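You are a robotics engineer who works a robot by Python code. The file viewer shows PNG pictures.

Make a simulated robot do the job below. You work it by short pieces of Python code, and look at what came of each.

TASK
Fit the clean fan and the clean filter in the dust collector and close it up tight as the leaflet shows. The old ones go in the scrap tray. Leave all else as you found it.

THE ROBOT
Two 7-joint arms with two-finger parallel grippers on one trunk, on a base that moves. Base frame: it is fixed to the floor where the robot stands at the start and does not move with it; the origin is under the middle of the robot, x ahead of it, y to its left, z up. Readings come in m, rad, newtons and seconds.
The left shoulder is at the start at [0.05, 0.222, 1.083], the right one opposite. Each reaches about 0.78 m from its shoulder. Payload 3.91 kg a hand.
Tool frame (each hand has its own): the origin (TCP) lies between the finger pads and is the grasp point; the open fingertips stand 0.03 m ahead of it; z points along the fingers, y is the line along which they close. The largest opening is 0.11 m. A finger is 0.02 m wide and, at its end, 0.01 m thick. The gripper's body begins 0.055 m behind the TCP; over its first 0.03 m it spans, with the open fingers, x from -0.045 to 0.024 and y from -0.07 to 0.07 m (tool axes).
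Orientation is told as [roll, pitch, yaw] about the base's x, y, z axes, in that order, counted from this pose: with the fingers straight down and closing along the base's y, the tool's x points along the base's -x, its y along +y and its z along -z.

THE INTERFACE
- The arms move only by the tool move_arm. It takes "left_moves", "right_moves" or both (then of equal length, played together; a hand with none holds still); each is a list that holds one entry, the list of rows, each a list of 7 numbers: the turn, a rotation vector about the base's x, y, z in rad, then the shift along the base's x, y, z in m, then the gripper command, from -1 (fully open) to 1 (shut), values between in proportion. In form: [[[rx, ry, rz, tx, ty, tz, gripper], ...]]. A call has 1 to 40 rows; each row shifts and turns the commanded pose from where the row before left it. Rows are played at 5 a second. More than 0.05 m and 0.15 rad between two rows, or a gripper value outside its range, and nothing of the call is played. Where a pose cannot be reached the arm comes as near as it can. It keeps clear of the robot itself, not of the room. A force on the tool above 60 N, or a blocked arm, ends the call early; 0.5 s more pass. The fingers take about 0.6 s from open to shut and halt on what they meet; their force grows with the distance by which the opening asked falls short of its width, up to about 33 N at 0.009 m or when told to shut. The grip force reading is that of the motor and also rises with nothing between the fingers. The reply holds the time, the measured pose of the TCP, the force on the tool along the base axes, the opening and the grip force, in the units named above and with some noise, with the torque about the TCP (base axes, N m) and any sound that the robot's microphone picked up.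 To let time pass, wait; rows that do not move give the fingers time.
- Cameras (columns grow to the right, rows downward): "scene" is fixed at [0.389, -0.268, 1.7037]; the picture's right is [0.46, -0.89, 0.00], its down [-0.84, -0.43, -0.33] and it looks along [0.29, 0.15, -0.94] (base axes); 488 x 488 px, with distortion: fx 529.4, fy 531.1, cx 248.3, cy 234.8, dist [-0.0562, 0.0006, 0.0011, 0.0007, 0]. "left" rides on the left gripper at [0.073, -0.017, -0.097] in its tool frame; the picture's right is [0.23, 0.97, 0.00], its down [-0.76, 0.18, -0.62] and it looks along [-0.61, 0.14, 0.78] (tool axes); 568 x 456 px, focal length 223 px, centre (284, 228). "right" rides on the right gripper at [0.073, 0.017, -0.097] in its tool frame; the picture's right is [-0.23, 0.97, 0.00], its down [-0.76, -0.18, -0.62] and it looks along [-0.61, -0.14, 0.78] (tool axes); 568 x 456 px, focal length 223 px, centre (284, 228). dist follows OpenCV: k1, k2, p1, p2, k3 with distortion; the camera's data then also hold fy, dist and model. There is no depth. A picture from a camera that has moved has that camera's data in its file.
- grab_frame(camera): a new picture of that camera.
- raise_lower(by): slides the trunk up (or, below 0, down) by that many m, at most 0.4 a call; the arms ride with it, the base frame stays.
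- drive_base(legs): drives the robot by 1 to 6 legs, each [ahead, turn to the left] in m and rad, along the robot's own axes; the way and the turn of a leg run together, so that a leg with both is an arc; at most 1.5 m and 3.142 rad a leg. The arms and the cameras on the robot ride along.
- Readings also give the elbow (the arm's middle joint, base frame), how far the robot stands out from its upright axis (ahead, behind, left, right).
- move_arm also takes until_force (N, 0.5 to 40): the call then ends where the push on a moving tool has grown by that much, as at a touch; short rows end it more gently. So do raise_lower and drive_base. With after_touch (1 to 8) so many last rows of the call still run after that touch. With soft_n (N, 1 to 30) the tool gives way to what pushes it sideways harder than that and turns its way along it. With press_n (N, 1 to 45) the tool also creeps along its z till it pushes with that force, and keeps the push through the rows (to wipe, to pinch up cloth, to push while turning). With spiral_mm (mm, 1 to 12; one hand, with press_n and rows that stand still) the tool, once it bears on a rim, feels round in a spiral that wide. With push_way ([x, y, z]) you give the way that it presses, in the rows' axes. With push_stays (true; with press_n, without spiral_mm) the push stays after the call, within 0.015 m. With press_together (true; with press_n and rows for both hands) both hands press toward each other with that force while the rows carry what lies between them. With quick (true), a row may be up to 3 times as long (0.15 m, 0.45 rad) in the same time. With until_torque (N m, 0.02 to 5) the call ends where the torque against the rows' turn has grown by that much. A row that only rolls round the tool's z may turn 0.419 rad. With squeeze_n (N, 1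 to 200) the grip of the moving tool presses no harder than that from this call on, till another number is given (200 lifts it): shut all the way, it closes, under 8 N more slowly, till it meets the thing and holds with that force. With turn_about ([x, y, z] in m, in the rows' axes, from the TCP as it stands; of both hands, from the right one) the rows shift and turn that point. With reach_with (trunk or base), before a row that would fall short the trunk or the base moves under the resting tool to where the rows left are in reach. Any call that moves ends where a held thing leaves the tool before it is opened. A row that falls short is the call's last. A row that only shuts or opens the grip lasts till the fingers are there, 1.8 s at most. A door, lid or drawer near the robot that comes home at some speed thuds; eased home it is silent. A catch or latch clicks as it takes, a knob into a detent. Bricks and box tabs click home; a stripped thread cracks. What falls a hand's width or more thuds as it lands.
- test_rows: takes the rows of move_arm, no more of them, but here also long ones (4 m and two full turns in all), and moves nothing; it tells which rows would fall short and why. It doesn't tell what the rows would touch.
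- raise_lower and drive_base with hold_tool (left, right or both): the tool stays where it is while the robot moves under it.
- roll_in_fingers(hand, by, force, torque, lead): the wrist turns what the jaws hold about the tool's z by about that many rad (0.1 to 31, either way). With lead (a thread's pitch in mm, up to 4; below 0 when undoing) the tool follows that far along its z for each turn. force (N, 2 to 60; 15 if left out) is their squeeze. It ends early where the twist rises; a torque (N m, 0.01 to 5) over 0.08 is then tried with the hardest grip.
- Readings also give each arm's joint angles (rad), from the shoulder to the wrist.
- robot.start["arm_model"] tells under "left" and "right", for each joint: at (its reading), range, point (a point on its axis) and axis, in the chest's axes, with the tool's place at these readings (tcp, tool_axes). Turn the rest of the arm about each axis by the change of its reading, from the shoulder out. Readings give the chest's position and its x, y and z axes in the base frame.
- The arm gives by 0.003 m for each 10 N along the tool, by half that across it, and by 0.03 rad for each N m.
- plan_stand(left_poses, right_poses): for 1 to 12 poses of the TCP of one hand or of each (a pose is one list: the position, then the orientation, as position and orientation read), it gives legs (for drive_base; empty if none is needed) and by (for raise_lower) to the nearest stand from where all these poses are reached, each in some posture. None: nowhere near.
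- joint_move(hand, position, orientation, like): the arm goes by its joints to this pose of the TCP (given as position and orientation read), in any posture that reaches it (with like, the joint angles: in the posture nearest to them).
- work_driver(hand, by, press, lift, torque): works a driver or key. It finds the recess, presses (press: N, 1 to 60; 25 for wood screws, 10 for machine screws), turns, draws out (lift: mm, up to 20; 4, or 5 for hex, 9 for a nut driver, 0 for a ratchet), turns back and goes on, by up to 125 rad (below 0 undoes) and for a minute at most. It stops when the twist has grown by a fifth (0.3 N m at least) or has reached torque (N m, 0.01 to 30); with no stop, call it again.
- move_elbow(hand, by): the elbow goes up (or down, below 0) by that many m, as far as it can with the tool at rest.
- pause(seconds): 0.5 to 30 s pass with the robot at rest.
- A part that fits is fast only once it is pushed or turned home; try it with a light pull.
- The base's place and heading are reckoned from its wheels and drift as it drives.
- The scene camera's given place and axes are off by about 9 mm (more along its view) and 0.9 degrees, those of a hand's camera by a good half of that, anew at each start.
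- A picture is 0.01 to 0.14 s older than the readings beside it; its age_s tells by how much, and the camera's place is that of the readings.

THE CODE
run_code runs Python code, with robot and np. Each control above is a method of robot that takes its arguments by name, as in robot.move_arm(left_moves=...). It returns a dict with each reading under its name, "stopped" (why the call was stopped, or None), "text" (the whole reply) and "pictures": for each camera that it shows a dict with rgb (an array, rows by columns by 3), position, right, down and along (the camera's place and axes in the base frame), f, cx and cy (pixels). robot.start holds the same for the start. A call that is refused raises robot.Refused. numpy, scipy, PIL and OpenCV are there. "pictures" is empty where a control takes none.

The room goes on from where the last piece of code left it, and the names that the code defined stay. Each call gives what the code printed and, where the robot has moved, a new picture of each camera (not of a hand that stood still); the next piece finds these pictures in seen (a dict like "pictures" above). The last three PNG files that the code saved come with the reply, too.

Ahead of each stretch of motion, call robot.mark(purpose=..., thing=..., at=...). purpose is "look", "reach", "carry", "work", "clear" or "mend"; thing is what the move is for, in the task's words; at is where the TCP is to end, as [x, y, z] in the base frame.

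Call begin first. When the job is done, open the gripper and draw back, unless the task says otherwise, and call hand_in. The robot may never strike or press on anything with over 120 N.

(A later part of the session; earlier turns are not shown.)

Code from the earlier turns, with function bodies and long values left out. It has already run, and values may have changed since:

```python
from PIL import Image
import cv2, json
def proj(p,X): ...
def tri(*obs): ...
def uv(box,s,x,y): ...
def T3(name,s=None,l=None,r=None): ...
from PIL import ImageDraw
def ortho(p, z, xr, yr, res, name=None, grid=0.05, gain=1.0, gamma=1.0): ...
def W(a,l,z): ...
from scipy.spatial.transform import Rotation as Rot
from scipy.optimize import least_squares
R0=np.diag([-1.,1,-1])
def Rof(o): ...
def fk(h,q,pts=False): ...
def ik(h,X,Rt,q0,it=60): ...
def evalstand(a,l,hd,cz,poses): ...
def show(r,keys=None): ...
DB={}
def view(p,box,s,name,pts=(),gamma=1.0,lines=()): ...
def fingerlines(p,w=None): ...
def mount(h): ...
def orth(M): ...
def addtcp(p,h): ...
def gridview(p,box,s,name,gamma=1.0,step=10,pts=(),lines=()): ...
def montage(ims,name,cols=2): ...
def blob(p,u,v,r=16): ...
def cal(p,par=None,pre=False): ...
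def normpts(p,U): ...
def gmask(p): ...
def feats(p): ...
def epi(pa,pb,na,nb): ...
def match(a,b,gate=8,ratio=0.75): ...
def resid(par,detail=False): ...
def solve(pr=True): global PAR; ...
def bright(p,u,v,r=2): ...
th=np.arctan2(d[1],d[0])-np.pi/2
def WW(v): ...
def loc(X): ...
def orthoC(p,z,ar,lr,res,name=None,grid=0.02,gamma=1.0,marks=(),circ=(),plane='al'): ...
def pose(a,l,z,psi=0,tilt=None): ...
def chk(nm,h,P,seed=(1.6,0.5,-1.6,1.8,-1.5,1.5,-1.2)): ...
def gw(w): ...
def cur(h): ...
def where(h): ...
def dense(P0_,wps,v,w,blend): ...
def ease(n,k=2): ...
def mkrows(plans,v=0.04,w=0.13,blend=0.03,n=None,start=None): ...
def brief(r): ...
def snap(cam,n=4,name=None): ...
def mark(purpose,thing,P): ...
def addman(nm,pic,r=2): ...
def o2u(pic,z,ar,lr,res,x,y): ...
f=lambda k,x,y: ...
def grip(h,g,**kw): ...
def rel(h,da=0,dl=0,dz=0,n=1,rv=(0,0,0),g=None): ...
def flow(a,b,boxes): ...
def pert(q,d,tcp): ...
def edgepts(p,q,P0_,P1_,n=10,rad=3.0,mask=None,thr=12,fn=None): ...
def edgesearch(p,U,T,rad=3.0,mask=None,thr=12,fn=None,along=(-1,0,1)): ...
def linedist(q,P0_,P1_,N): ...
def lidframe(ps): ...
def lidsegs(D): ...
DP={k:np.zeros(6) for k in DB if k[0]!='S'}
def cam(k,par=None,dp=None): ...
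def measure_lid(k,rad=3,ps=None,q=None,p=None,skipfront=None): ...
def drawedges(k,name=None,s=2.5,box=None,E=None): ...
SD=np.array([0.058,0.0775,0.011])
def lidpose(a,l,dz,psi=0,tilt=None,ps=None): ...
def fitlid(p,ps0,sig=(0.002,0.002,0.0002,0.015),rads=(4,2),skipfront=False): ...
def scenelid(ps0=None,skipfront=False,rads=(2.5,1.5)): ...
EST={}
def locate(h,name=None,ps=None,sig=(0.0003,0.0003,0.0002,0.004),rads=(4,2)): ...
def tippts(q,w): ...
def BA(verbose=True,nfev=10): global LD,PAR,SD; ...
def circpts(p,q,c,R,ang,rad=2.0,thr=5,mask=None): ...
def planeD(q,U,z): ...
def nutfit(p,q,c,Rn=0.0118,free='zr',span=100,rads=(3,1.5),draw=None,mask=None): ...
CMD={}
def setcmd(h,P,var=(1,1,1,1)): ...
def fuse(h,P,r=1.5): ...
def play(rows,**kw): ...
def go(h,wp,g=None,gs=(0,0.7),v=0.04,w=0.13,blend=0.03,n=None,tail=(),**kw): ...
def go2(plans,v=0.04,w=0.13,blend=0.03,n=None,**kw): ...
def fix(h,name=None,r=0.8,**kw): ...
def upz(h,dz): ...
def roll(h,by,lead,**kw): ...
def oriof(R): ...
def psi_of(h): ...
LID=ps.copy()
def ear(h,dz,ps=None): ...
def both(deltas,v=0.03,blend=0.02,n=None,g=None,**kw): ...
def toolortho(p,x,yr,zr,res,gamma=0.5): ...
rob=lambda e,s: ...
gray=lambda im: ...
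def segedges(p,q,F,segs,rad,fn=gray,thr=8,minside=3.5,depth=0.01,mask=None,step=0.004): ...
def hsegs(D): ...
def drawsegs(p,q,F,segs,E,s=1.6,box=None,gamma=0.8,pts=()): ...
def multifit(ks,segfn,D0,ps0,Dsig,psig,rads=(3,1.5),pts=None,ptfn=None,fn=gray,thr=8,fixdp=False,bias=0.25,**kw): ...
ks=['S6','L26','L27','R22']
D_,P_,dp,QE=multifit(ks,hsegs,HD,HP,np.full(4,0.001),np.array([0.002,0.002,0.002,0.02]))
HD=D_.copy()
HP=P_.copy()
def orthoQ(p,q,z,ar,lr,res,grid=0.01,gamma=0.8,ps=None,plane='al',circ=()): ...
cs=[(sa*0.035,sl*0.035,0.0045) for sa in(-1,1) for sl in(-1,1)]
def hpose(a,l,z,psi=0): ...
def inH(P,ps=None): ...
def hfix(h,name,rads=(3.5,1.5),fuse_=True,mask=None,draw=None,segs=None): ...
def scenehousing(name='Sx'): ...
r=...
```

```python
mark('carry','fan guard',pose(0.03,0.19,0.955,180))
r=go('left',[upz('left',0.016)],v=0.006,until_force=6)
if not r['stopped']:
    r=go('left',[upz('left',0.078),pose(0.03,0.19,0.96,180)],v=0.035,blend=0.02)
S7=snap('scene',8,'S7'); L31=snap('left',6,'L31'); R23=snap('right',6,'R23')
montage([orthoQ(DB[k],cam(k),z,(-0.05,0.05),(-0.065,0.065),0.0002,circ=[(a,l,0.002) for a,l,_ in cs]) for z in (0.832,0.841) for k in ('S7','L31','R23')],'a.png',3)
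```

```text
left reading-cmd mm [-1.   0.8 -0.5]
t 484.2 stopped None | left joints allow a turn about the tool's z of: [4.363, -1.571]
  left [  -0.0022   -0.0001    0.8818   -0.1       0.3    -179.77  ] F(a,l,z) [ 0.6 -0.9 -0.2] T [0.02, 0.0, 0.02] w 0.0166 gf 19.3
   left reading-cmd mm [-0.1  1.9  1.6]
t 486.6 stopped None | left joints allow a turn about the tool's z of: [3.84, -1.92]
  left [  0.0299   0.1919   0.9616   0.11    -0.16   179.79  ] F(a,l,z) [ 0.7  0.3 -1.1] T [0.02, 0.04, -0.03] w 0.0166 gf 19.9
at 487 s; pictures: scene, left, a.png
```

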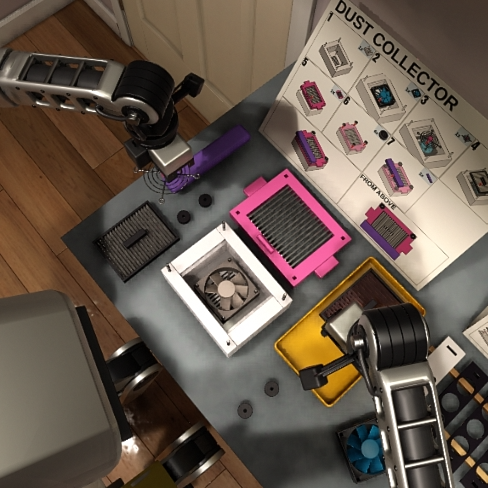

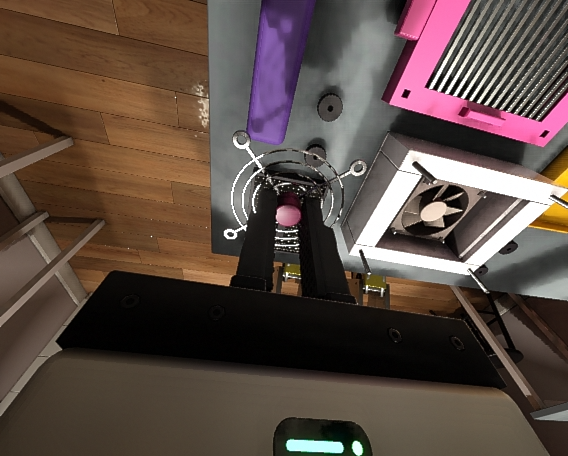

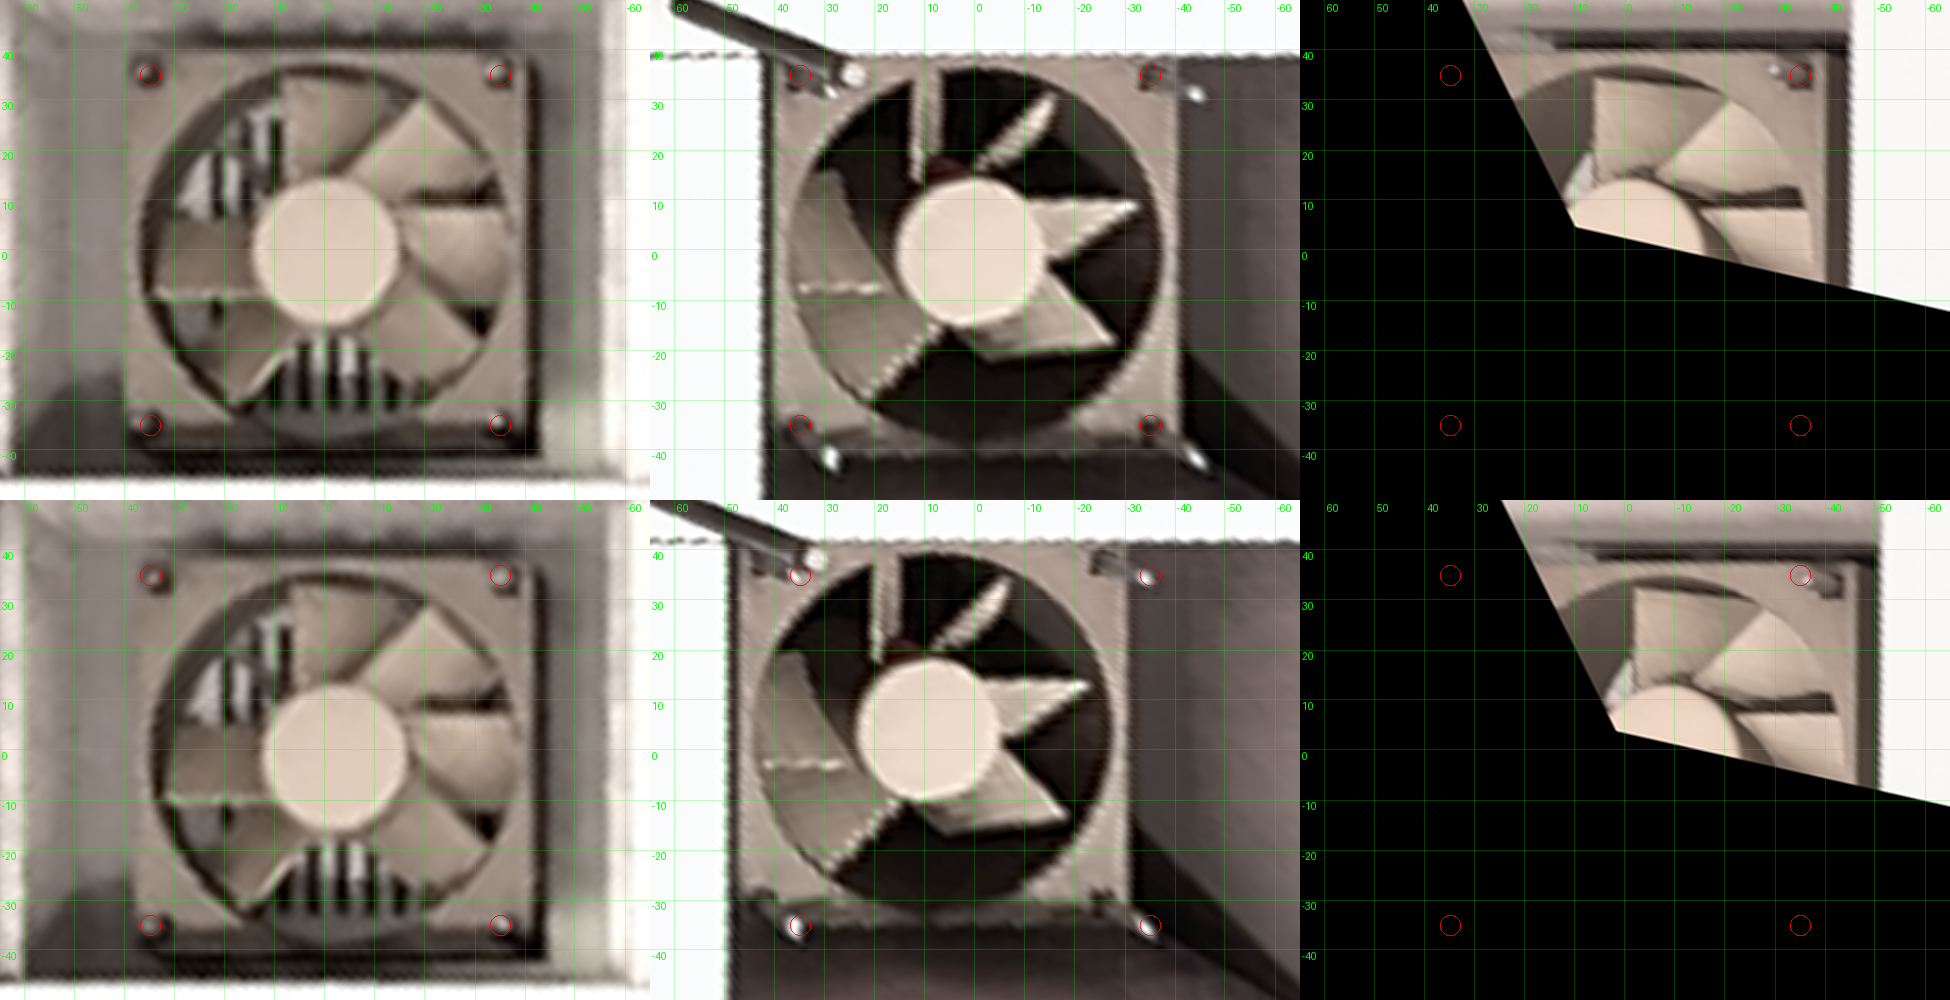

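```python
montage([orthoQ(DB[k],cam(k),0.851,(-0.06,0.06),(-0.075,0.075),0.00025,grid=0.005) for k in ('S7','L27','L31')],'a.png',3)
mark('reach','old fan',hpose(0,0,0.853,0))
r=go('right',[hpose(0.0,-0.02,0.96,0),hpose(0,0,0.93,0),hpose(0,0,0.895,0)],g=gw(0.087),v=0.035,blend=0.02)
D=[]; p=hfix('right','R24',draw=D); montage(D+[orthoQ(p,p['q'],0.8325,(-0.05,0.05),(-0.065,0.065),0.0002,circ=[(a,l,0.002) for a,l,_ in cs])],'b.png')
```

```text
right reading-cmd mm [-1.4 -0.3 -2.1]
t 488.9 stopped None | right joints allow a turn about the tool's z of: [4.712, -1.222]
  right [-0.0025 -0.0007  0.8929  0.2    -0.06   -0.12  ] F(a,l,z) [ 0.2 -0.1 -0.2] T [0.0, 0.02, -0.02] w 0.0881 gf 0.1
right in housing [ -0.6  -1.1 892.3] [ 0.21 -0.1  -0.23] segs [1, 2, 3, 4, 5, 6, 7] med 0.09 [ 0.3 -0.9 -0.6 -0.3 -0.8  0.5 -0.1  0.1  0.  -1.2  0. ] cmd [ -0.3  -0.1 894.3] [ 0.05 -0.01 -0.07]
at 489 s; pictures: scene, right, a.png, b.png
```

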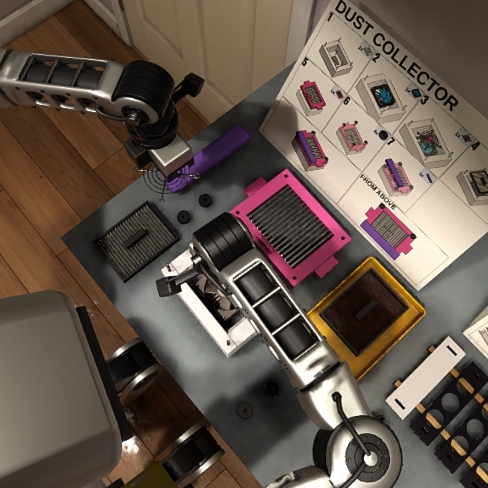

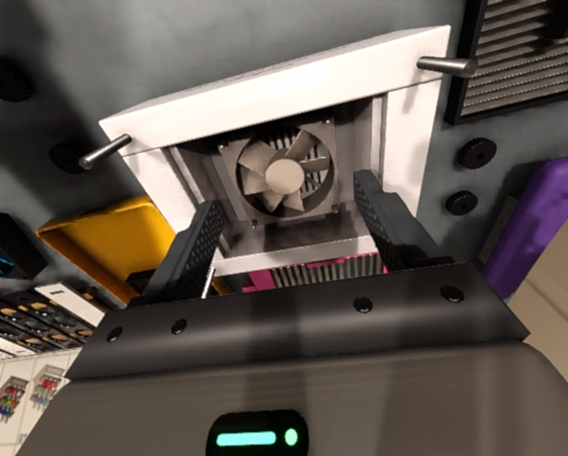

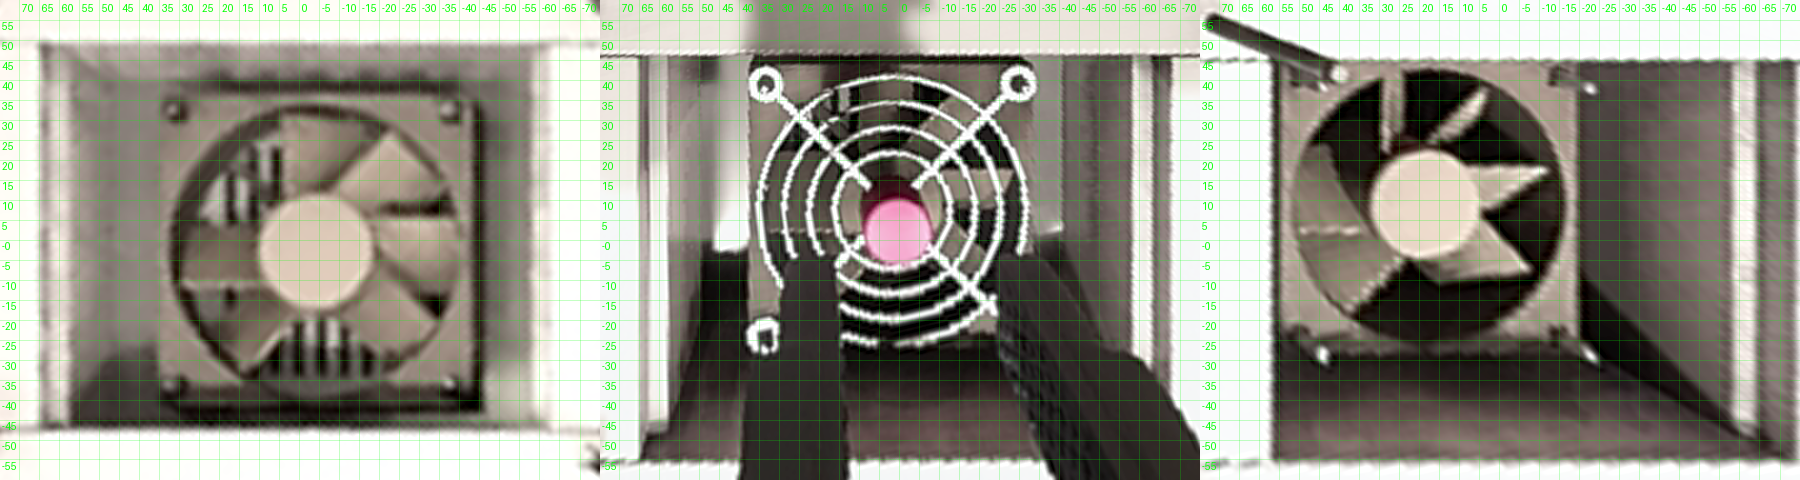

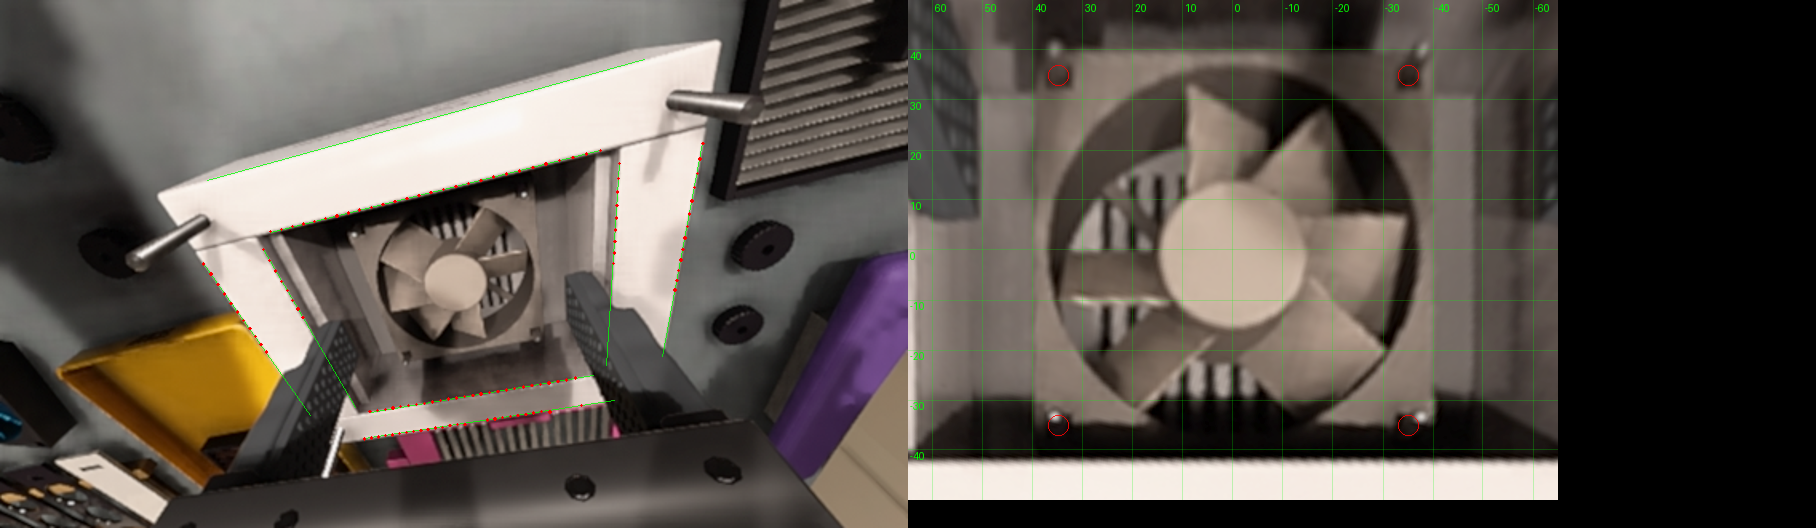

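```python
r=go('right',[hpose(0,0,0.853,0)],g=gw(0.086),v=0.012,until_force=4)
p=hfix('right','R25')
if not r['stopped']:
    r=grip('right',1.0,squeeze_n=22)
    p=hfix('right','R26'); FAN_CMD=CMD['right']; FAN_EST=EST['right']
    mark('carry','old fan',pose(0.052,-0.1865,0.85,2))
    r=go('right',[upz('right',0.04)],v=0.008,until_force=7)
    R27=snap('right',5,'R27')
```

```text
right reading-cmd mm [0.3 0.6 1. ]
t 491.0 stopped None | right joints allow a turn about the tool's z of: [4.712, -1.222]
  right [-0.0009  0.0002  0.854   0.05    0.03    0.41  ] F(a,l,z) [ 0.6 -0.3 -0.7] T [-0.02, -0.02, -0.01] w 0.0862 gf 0.0
right in housing [  0.1   0.5 853.8] [0.05 0.01 0.33] segs [1, 2, 3] med 0.12 [-0.2 -0.  -0.2 -0.2 -0.2  0.6  0.   0.   0.  -1.4  0.2] cmd [  0.    0.1 853.2] [0.01 0.   0.03]
t 491.6 stopped None | left_mean force: [-0.07, 0.05, 0.07] | right_mean force: [-0.13, -0.23, -0.14] | right joints allow a turn about the tool's z of: [4.712, -1.222]
  right [-0.0009  0.0003  0.8541  0.07    0.02    0.43  ] F(a,l,z) [-0.6 -0.4 -1.4] T [-0.03, 0.0, -0.01] w 0.0795 gf 19.0
right in housing [  0.1   0.7 853.9] [0.06 0.01 0.33] segs [1, 2, 3] med 0.07 [-0.2  0.  -0.1 -0.2 -0.1  0.6  0.   0.   0.  -1.3  0.2] cmd [  0.1   0.2 853.4] [0.02 0.01 0.11]
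   right reading-cmd mm [0.7 0.4 1.7]
t 493.7 stopped None | right joints allow a turn about the tool's z of: [4.712, -1.222]
  right [-0.0004  0.0003  0.8952 -0.01    0.04    0.5   ] F(a,l,z) [ 0.6 -0.6 -0.4] T [0.04, 0.0, -0.03] w 0.0791 gf 19.0
at 494 s; pictures: scene, right
```

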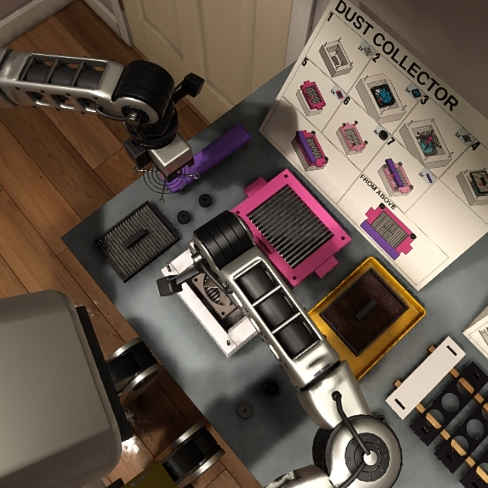

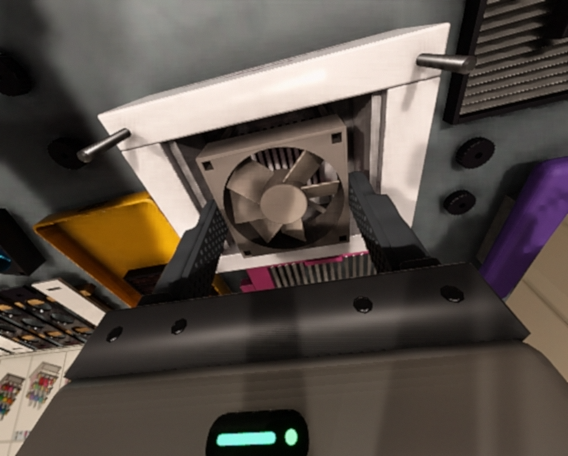

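```python
r=go('right',[hpose(0,0,0.968,0),pose(0.0535,-0.1865,0.968,2),pose(0.0535,-0.1865,0.86,2)],v=0.035,blend=0.018)
if r['right_gripper_force']>5 and not r['stopped']:
    r=go('right',[pose(0.0535,-0.1865,0.842,2)],v=0.005,until_force=2.5)
S8=snap('scene',8,'S8'); L32=snap('left',6,'L32'); R28=snap('right',5,'R28')
montage([orthoQ(DB[k],cam(k),z,(-0.05,0.05),(-0.065,0.065),0.0002,circ=[(a,l,0.002) for a,l,_ in cs]) for z in (0.807,0.841) for k in ('S8','L32')],'a.png',2)
montage([orthoC(DB[k],0.8254,(-0.05,0.08),(-0.415,-0.275),0.00022,gamma=0.55,grid=0.01) for k in ('S0','R22','R1')],'b.png',3)
```

```text
right reading-cmd mm [ 0.1  0.  -0.6]
t 496.7 stopped None | right joints allow a turn about the tool's z of: [5.061, -0.873]
  right [ 0.0536 -0.1865  0.8594  0.14    0.3     2.03  ] F(a,l,z) [ 0.3 -0.1 -0.6] T [0.0, -0.03, 0.0] w 0.0791 gf 19.0
   right reading-cmd mm [0.9 0.5 7.2]
t 498.2 stopped stopped in row 5 (right hand): the force on the tool changed by as much as was asked; the commanded pose now lies on the row's line, as far along as the tool got | right joints allow a turn about the tool's z of: [5.061, -0.873] | stopped in row 5 (right hand): the force on the tool changed by as much as was asked; the commanded pose now lies on the row's line, as far along as the tool got
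  right [ 0.0544 -0.186   0.8492  0.04    0.23    1.95  ] F(a,l,z) [-0.6 -0.4  0.3] T [-0.03, -0.01, -0.01] w 0.0791 gf 19.4
at 498 s; pictures: scene, right, a.png, b.png
```

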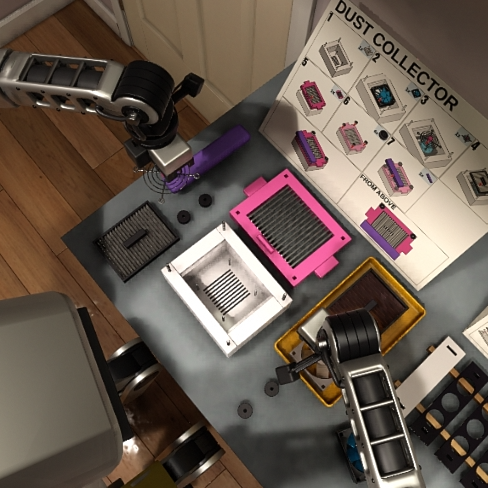

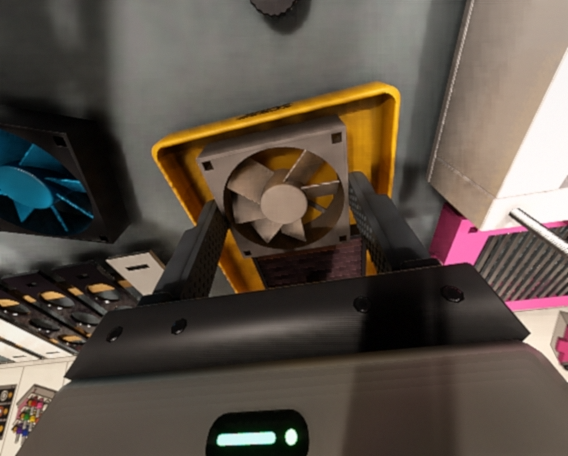

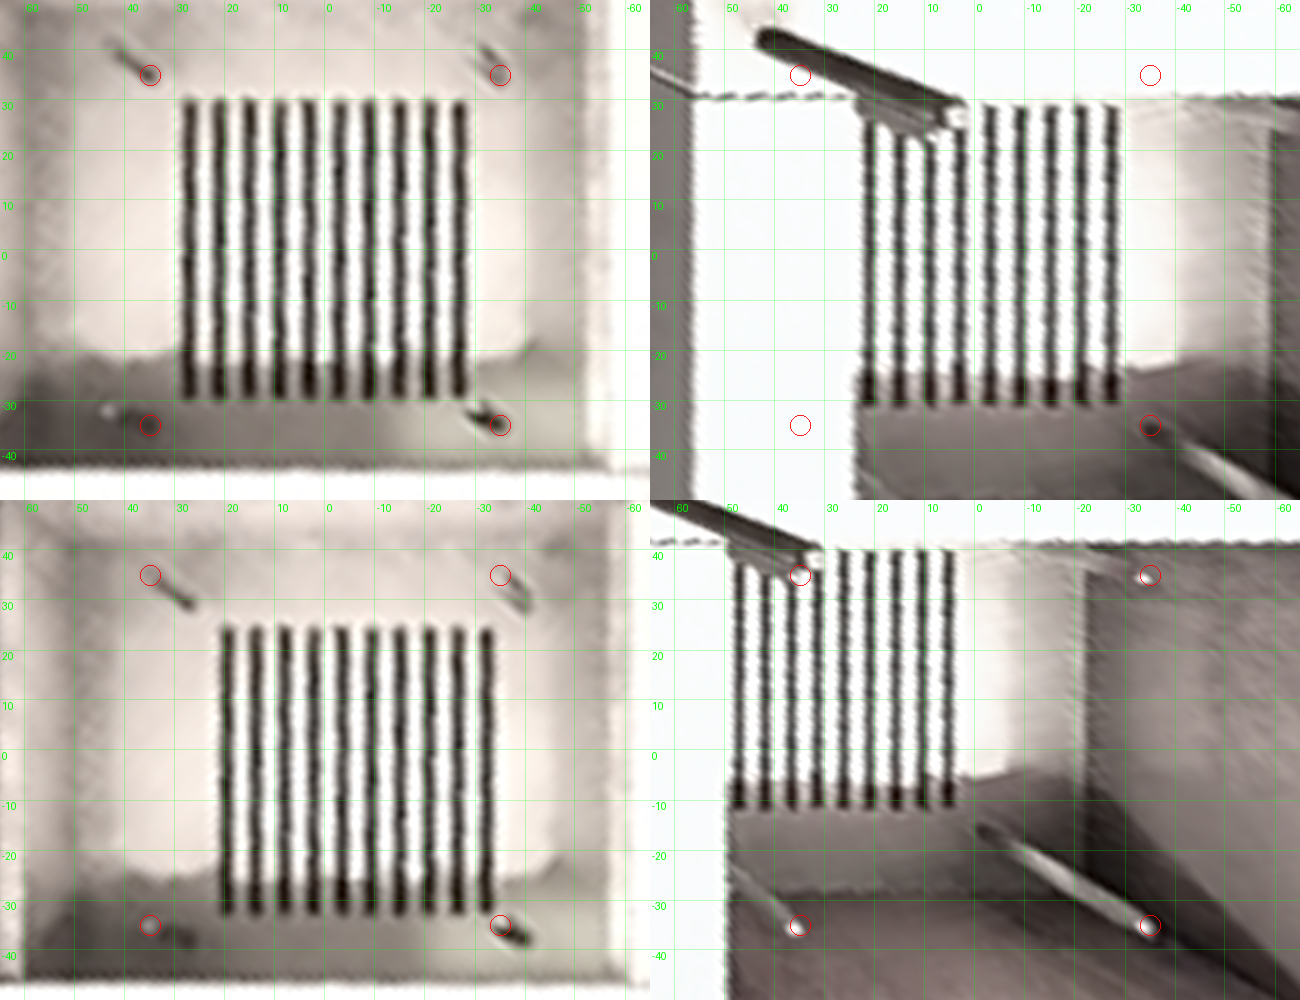

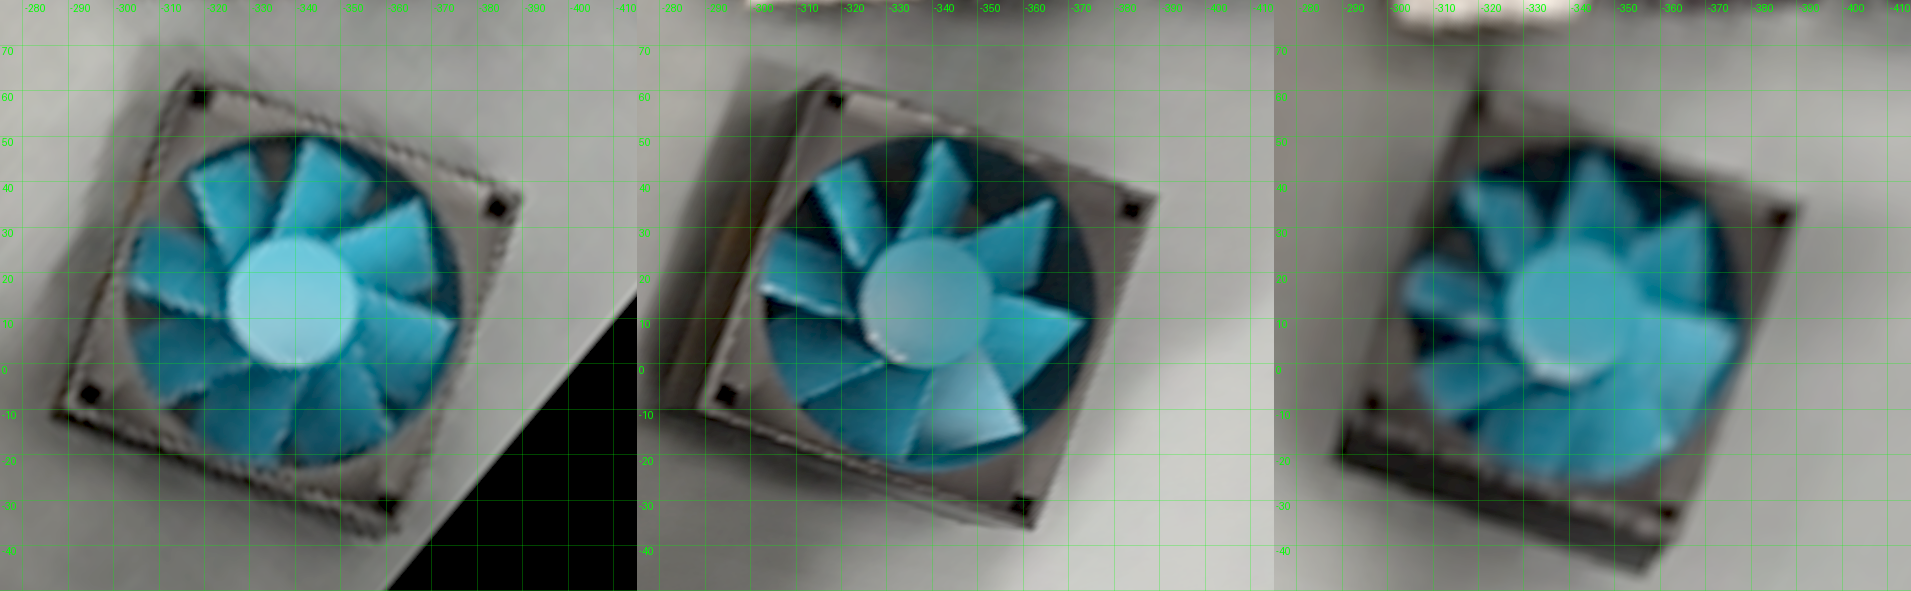

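```python
mark('clear','old fan',pose(0.0535,-0.1865,0.89,2))
r=grip('right',gw(0.088))
FANP=np.array([0.0137,-0.3396,0.8254,np.radians(-20.3)])
mark('reach','clean fan',lidpose(0,0,0.021,0,ps=FANP))
r=go('right',[upz('right',0.05),lidpose(0,0,0.073,0,ps=FANP),lidpose(0,0,0.045,0,ps=FANP)],g=gw(0.095),gs=(0.3,0.8),v=0.035,blend=0.022)
R29=snap('right',6,'R29')
montage([orthoQ(R29,cam('R29'),0.8254,(-0.05,0.05),(-0.065,0.065),0.00015,gamma=0.5,ps=FANP,circ=[(a,l,0.0025) for a,l,_ in cs]),orthoQ(DB['S0'],cam('S0'),0.8254,(-0.05,0.05),(-0.065,0.065),0.00015,gamma=0.5,ps=FANP,circ=[(a,l,0.0025) for a,l,_ in cs])],'a.png')
```

```text
t 498.9 stopped None | left_mean force: [0.1, -0.18, -0.02] | right_mean force: [-0.01, -0.16, 0.22] | right joints allow a turn about the tool's z of: [5.061, -0.873]
  right [ 0.0544 -0.1859  0.8491  0.03    0.22    1.96  ] F(a,l,z) [-0.3 -0.5  0.9] T [0.03, -0.03, -0.02] w 0.0883 gf 0.1
   right reading-cmd mm [1.8 1.1 0. ]
t 501.1 stopped None | right joints allow a turn about the tool's z of: [4.887, -1.047]
  right [  0.0155  -0.3385   0.8704  -0.02     0.08   -20.17  ] F(a,l,z) [0.  0.2 0.2] T [0.0, 0.0, -0.03] w 0.0951 gf 0.1
at 501 s; pictures: scene, right, a.png
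```

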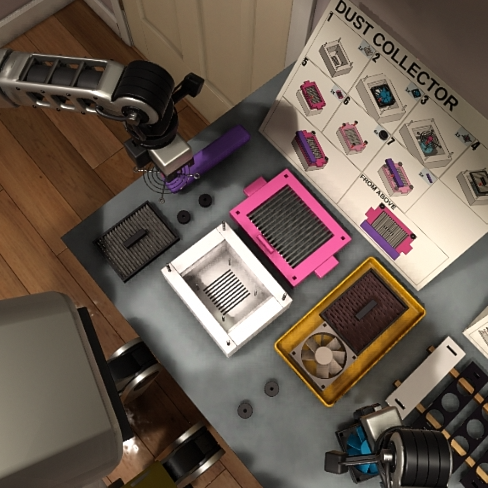

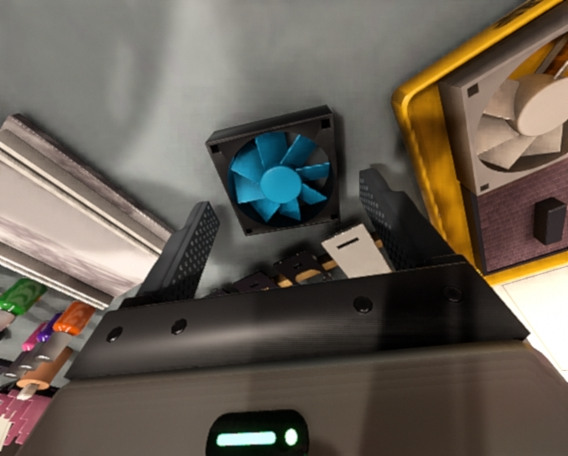

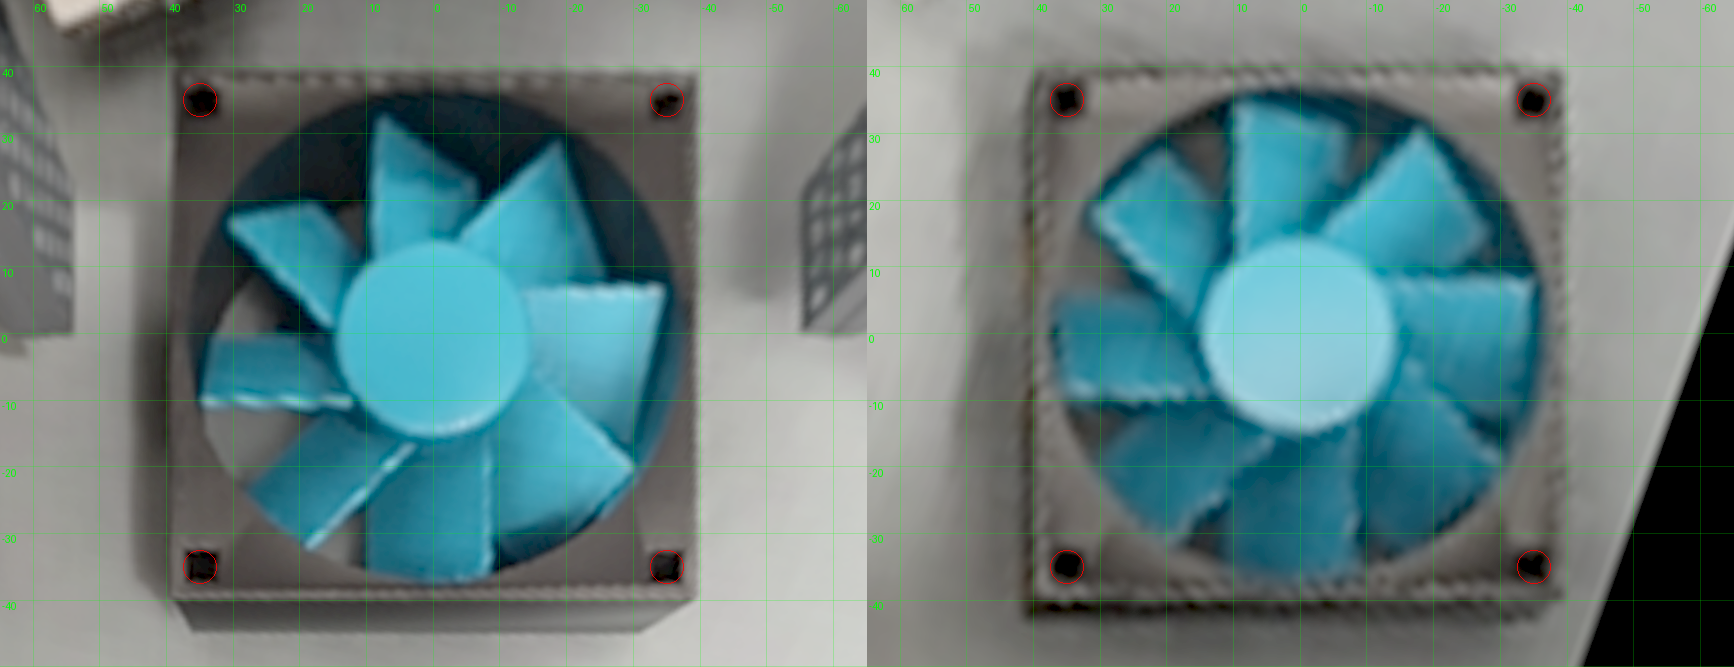

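```python
fuse('right',cur('right'),1.0)
r=go('right',[lidpose(0,0,0.021,0,ps=FANP)],g=gw(0.089),v=0.012,until_force=4)
if not r['stopped']:
    r=grip('right',1.0,squeeze_n=24)
    mark('carry','clean fan',hpose(0,0,0.8537,0))
    r=go('right',[upz('right',0.12),hpose(0,0,0.968,0),hpose(0,0,0.91,0)],v=0.035,blend=0.018)
    D=[]
    def fanmask(p):
        m=gmask(p); V=[p['tcp']+p['Rt']@np.array([x,y,z]) for x in(-0.043,0.043) for y in(-0.043,0.043) for z in (0.02,0.048)]
        cv2.fillConvexPoly(m,cv2.convexHull(np.int32(proj(cal(p),np.array(V)))),0); return m
    p=hfix('right','R30',draw=D,mask=fanmask)
    def inhand(p,z,xr,yr,res,gamma=0.5,circ=(),grid=0.01):
        q=cal(p); X,Y=np.meshgrid(np.arange(xr[0],xr[1],res),np.arange(yr[1],yr[0],-res),indexing='ij'); Wd=p['tcp']+np.stack([X,Y,np.full_like(X,z)],-1)@p['Rt'].T
        u=proj(q,Wd).astype(np.float32); o=cv2.remap(p['rgb'],u[...,0],u[...,1],cv2.INTER_CUBIC); im=Image.fromarray((255*(o/255.)**gamma).astype(np.uint8)); d=ImageDraw.Draw(im,'RGBA')
        for x in np.arange(np.ceil(xr[0]/grid)*grid,xr[1],grid): c=(x-xr[0])/res; d.line([(0,c),(im.width,c)],fill=(0,255,0,60)); d.text((2,c),'%.0f'%(x*1000),fill=(0,255,0))
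        for y in np.arange(np.ceil(yr[0]/grid)*grid,yr[1],grid): c=(yr[1]-y)/res; d.line([(c,0),(c,im.height)],fill=(0,255,0,60)); d.text((c+2,2),'%.0f'%(y*1000),fill=(0,255,0))
        for x,y,rad in circ: r_=(x-xr[0])/res;c=(yr[1]-y)/res; k=rad/res; d.ellipse([c-k,r_-k,c+k,r_+k],outline=(255,0,0,220))
        return im
    montage([inhand(DB[k],0.0215,(-0.05,0.05),(-0.05,0.05),0.00012,circ=[(a,l,0.0025) for a,l,_ in cs]) for k in ('R27','R30')],'a.png'); montage(D,'b.png',1)
```

```text
right reading-cmd mm [-0.3  0.1 -0.3]
t 502.7 stopped None | right joints allow a turn about the tool's z of: [4.887, -1.047]
  right [  0.0134  -0.3395   0.8461  -0.11     0.08   -20.52  ] F(a,l,z) [0.4 0.6 0.6] T [-0.03, 0.01, 0.04] w 0.0891 gf 0.1
t 503.4 stopped None | left_mean force: [-0.1, -0.05, -0.34] | right_mean force: [-0.16, -0.1, 0.13] | right joints allow a turn about the tool's z of: [4.887, -1.047]
  right [  0.0135  -0.3395   0.846   -0.08     0.09   -20.52  ] F(a,l,z) [-0.4  0.5  0.3] T [-0.01, 0.06, 0.04] w 0.0792 gf 22.6
   right reading-cmd mm [ 0.3 -3.  -0.7]
t 507.1 stopped None | right joints allow a turn about the tool's z of: [4.538, -1.222]
  right [-0.0009 -0.0034  0.9093 -0.11   -0.08   -0.02  ] F(a,l,z) [-0.3 -0.3 -0.4] T [-0.02, -0.01, 0.01] w 0.0792 gf 19.8
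right in housing [ -0.8  -3.3 908.9] [-0.04 -0.08 -0.16] segs [1, 2, 3, 6, 7] med 0.1 [-1.   0.2 -0.4  1.  -0.4  0.3  0.1  0.   0.  -0.7 -0. ] cmd [  0.   -0.4 909.9] [-0.02 -0.01 -0.03]
at 507 s; pictures: scene, right, a.png, b.png
```

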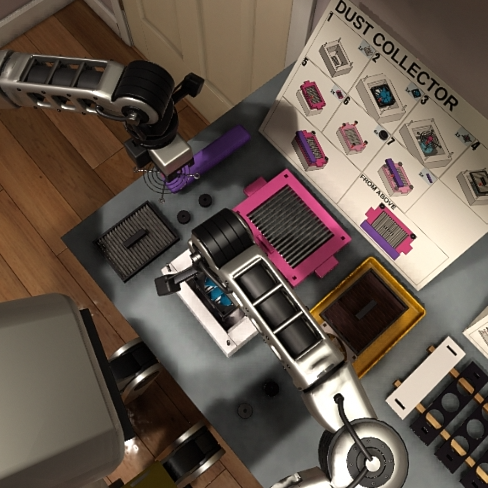

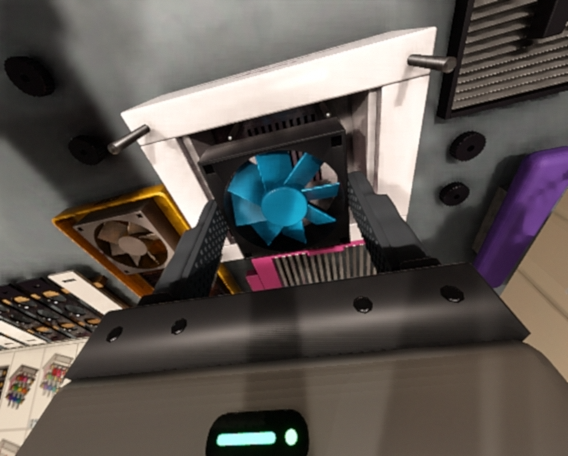

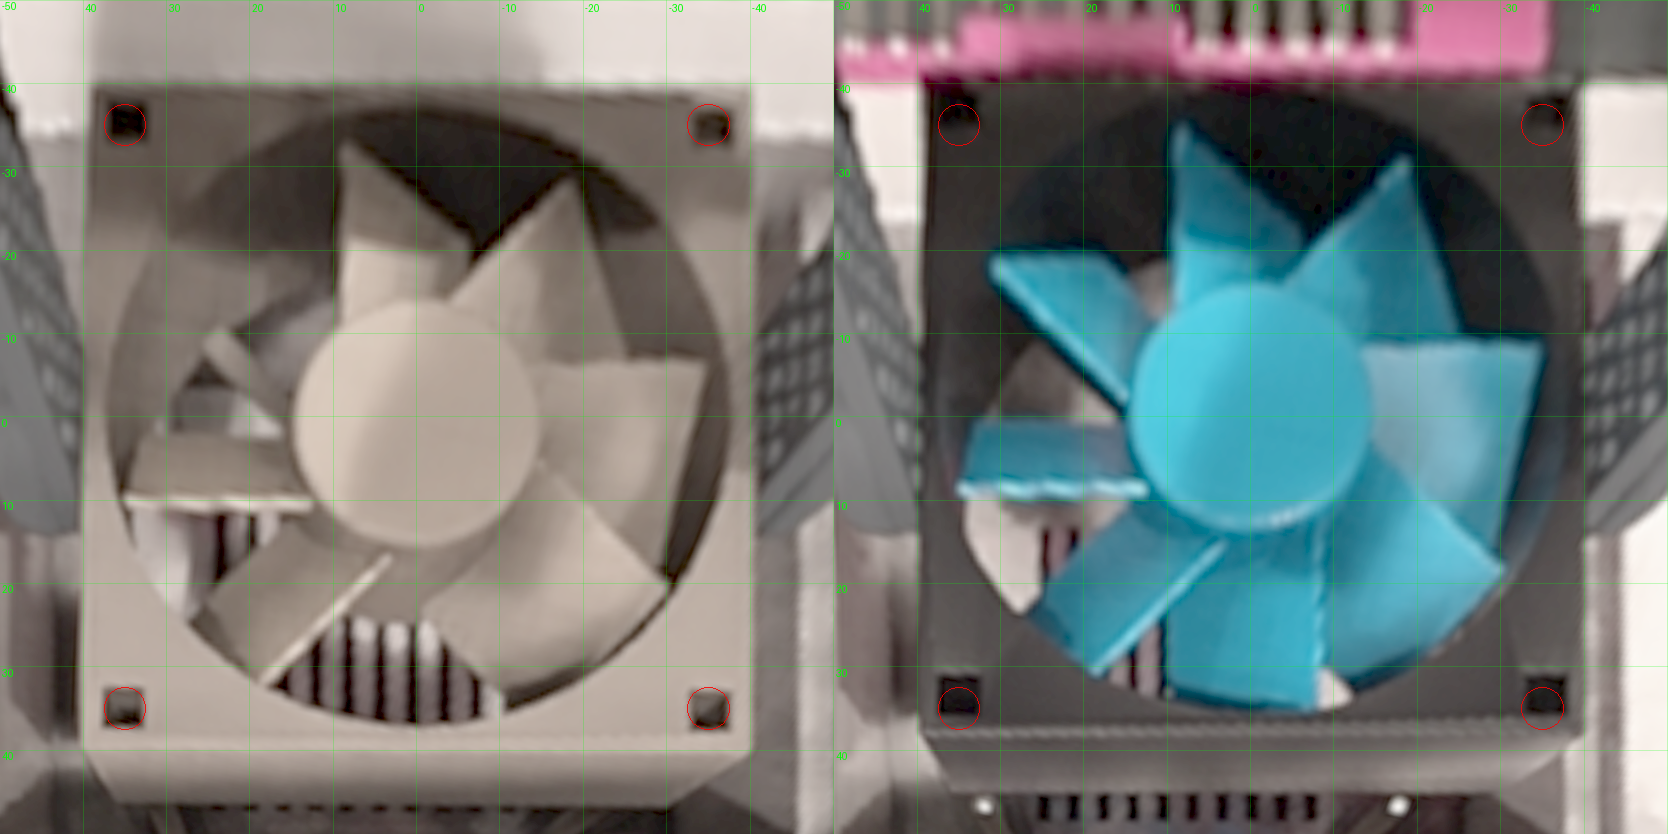

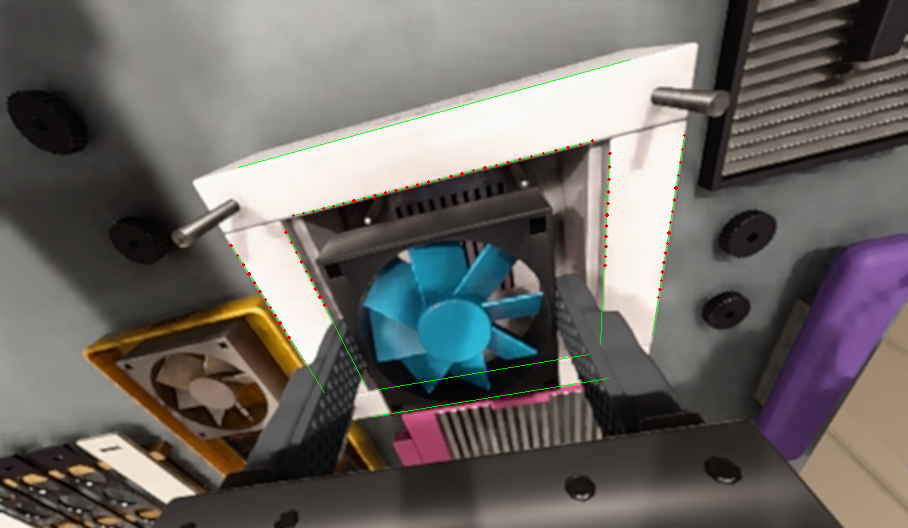

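```python
FA=-0.0017
r=go('right',[hpose(FA,0.0005,0.8905,0)],v=0.008,until_force=4)
D=[]; p=hfix('right','R31',draw=D,mask=fanmask)
pins=[hpose(sa*0.035,sl*0.035,0.841)[0] for sa in (-1,1) for sl in (-1,1)]
montage([view(p['q'],(170,80,390,280),4,None,gamma=0.5,pts=pins),D[0]],'a.png')
```

```text
right reading-cmd mm [-1.1  0.7  0.9]
t 508.4 stopped None | right joints allow a turn about the tool's z of: [4.538, -1.222]
  right [-0.0039  0.0007  0.8914 -0.07   -0.13   -0.02  ] F(a,l,z) [ 0.   0.7 -0.8] T [0.01, 0.0, 0.0] w 0.0792 gf 19.9
right in housing [ -3.    0.5 890.5] [-0.   -0.15 -0.14] segs [1, 2, 3, 4, 6, 7] med 0.11 [-0.5 -0.5 -0.8  0.9 -0.8  0.4  0.   0.1  0.  -1.  -0.1] cmd [ -1.8   0.6 890.6] [-0.01 -0.02 -0.03]
at 508 s; pictures: scene, right, a.png
```

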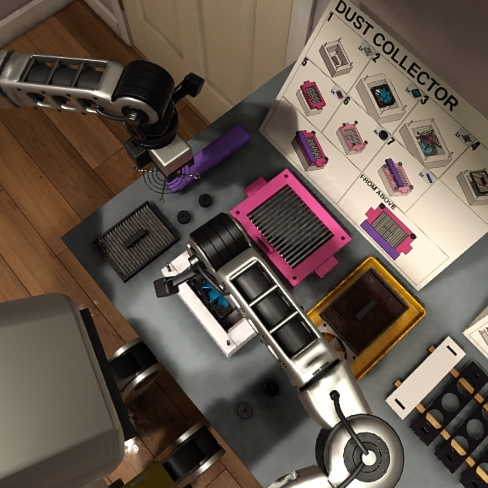

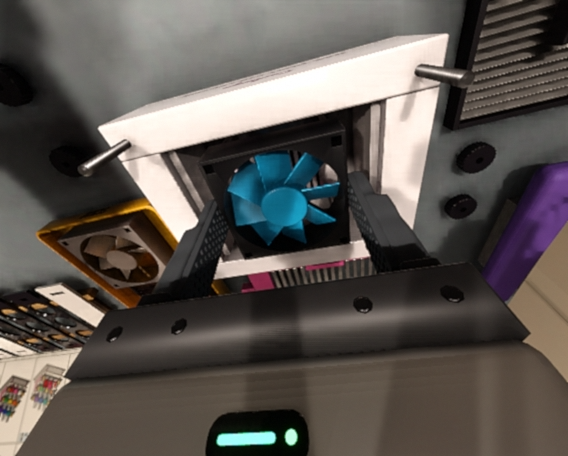

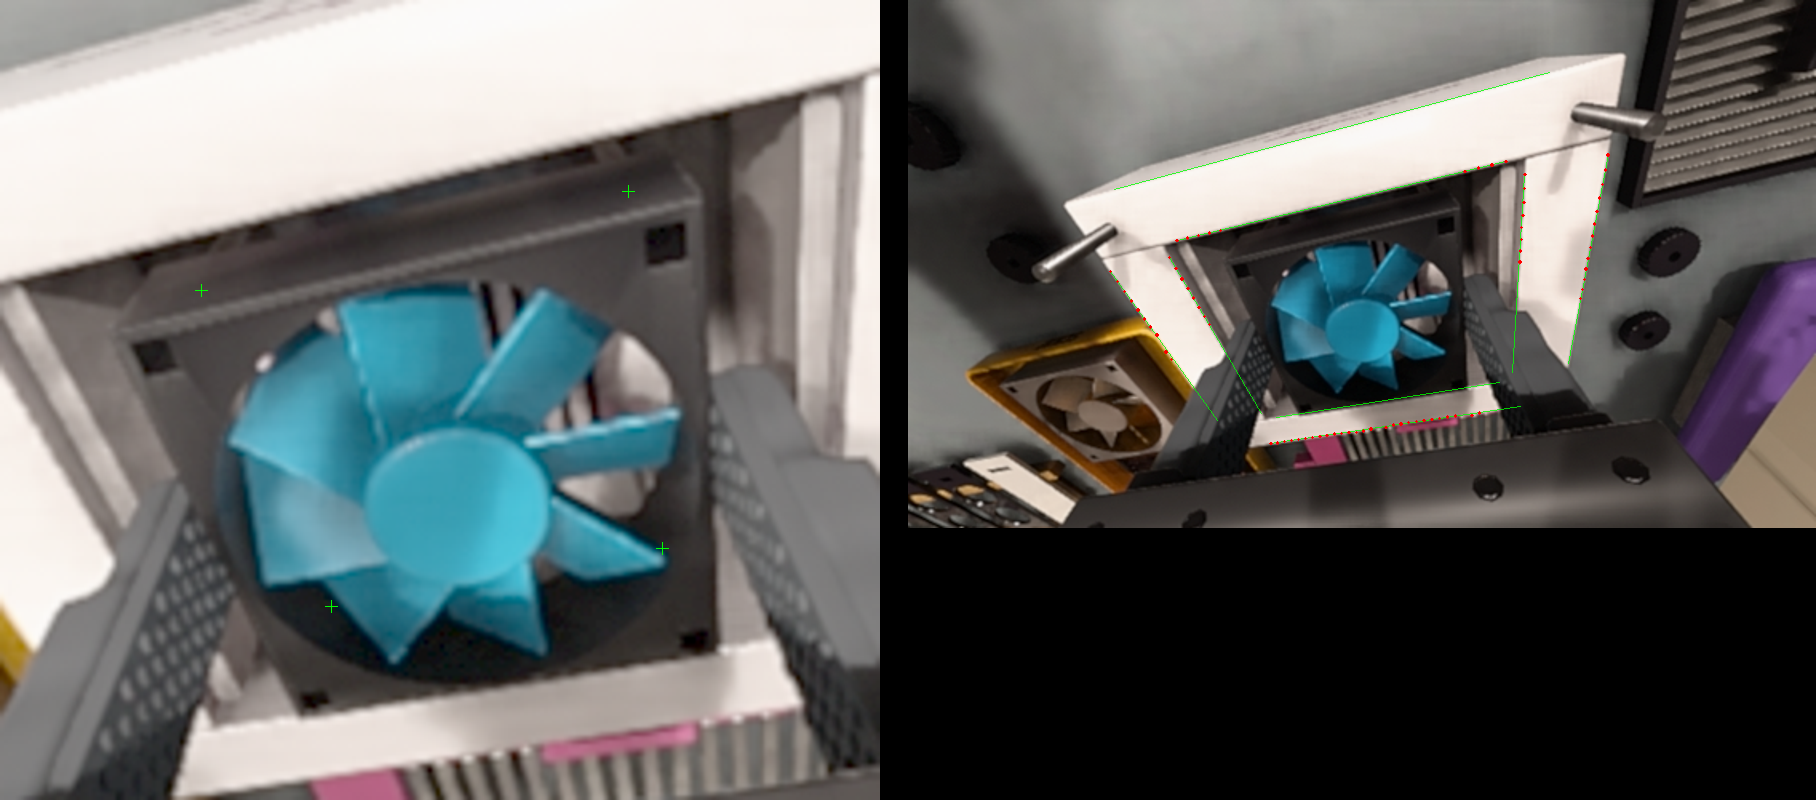

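```python
mark('work','clean fan',hpose(FA,0,0.8535,0))
rows=rel('right',da=0.0012,dl=-0.0003,dz=-0.0005)+rel('right',dz=-0.008,n=5)+rel('right',dz=-0.033,n=9)
r=play({'right':rows},until_force=4)
p=hfix('right','R32',mask=fanmask)
view(p['q'],(170,80,390,280),4,'a.png',gamma=0.5,pts=pins)
```

```text
right reading-cmd mm [-0.9  0.1  3.6]
t 512.1 stopped stopped in row 15 (right hand): the force on the tool changed by as much as was asked; the commanded pose now lies on the row's line, as far along as the tool got | right joints allow a turn about the tool's z of: [4.712, -1.222] | stopped in row 15 (right hand): the force on the tool changed by as much as was asked; the commanded pose now lies on the row's line, as far along as the tool got
  right [-0.0029 -0.0001  0.8527 -0.06   -0.07    0.05  ] F(a,l,z) [ 0.4 -0.2  0.7] T [0.01, 0.05, 0.04] w 0.0792 gf 19.9
right in housing [ -1.    0.4 852.7] [ 0.11 -0.09 -0.09] segs [1, 2, 3, 6, 7] med 0.14 [ 0.7 -0.3 -0.   2.6 -1.6  0.3 -0.1 -0.   0.  -0.8 -0.1] cmd [ -1.1   0.3 852.6] [-0.02 -0.05 -0.08]
at 512 s; pictures: scene, right, a.png
```

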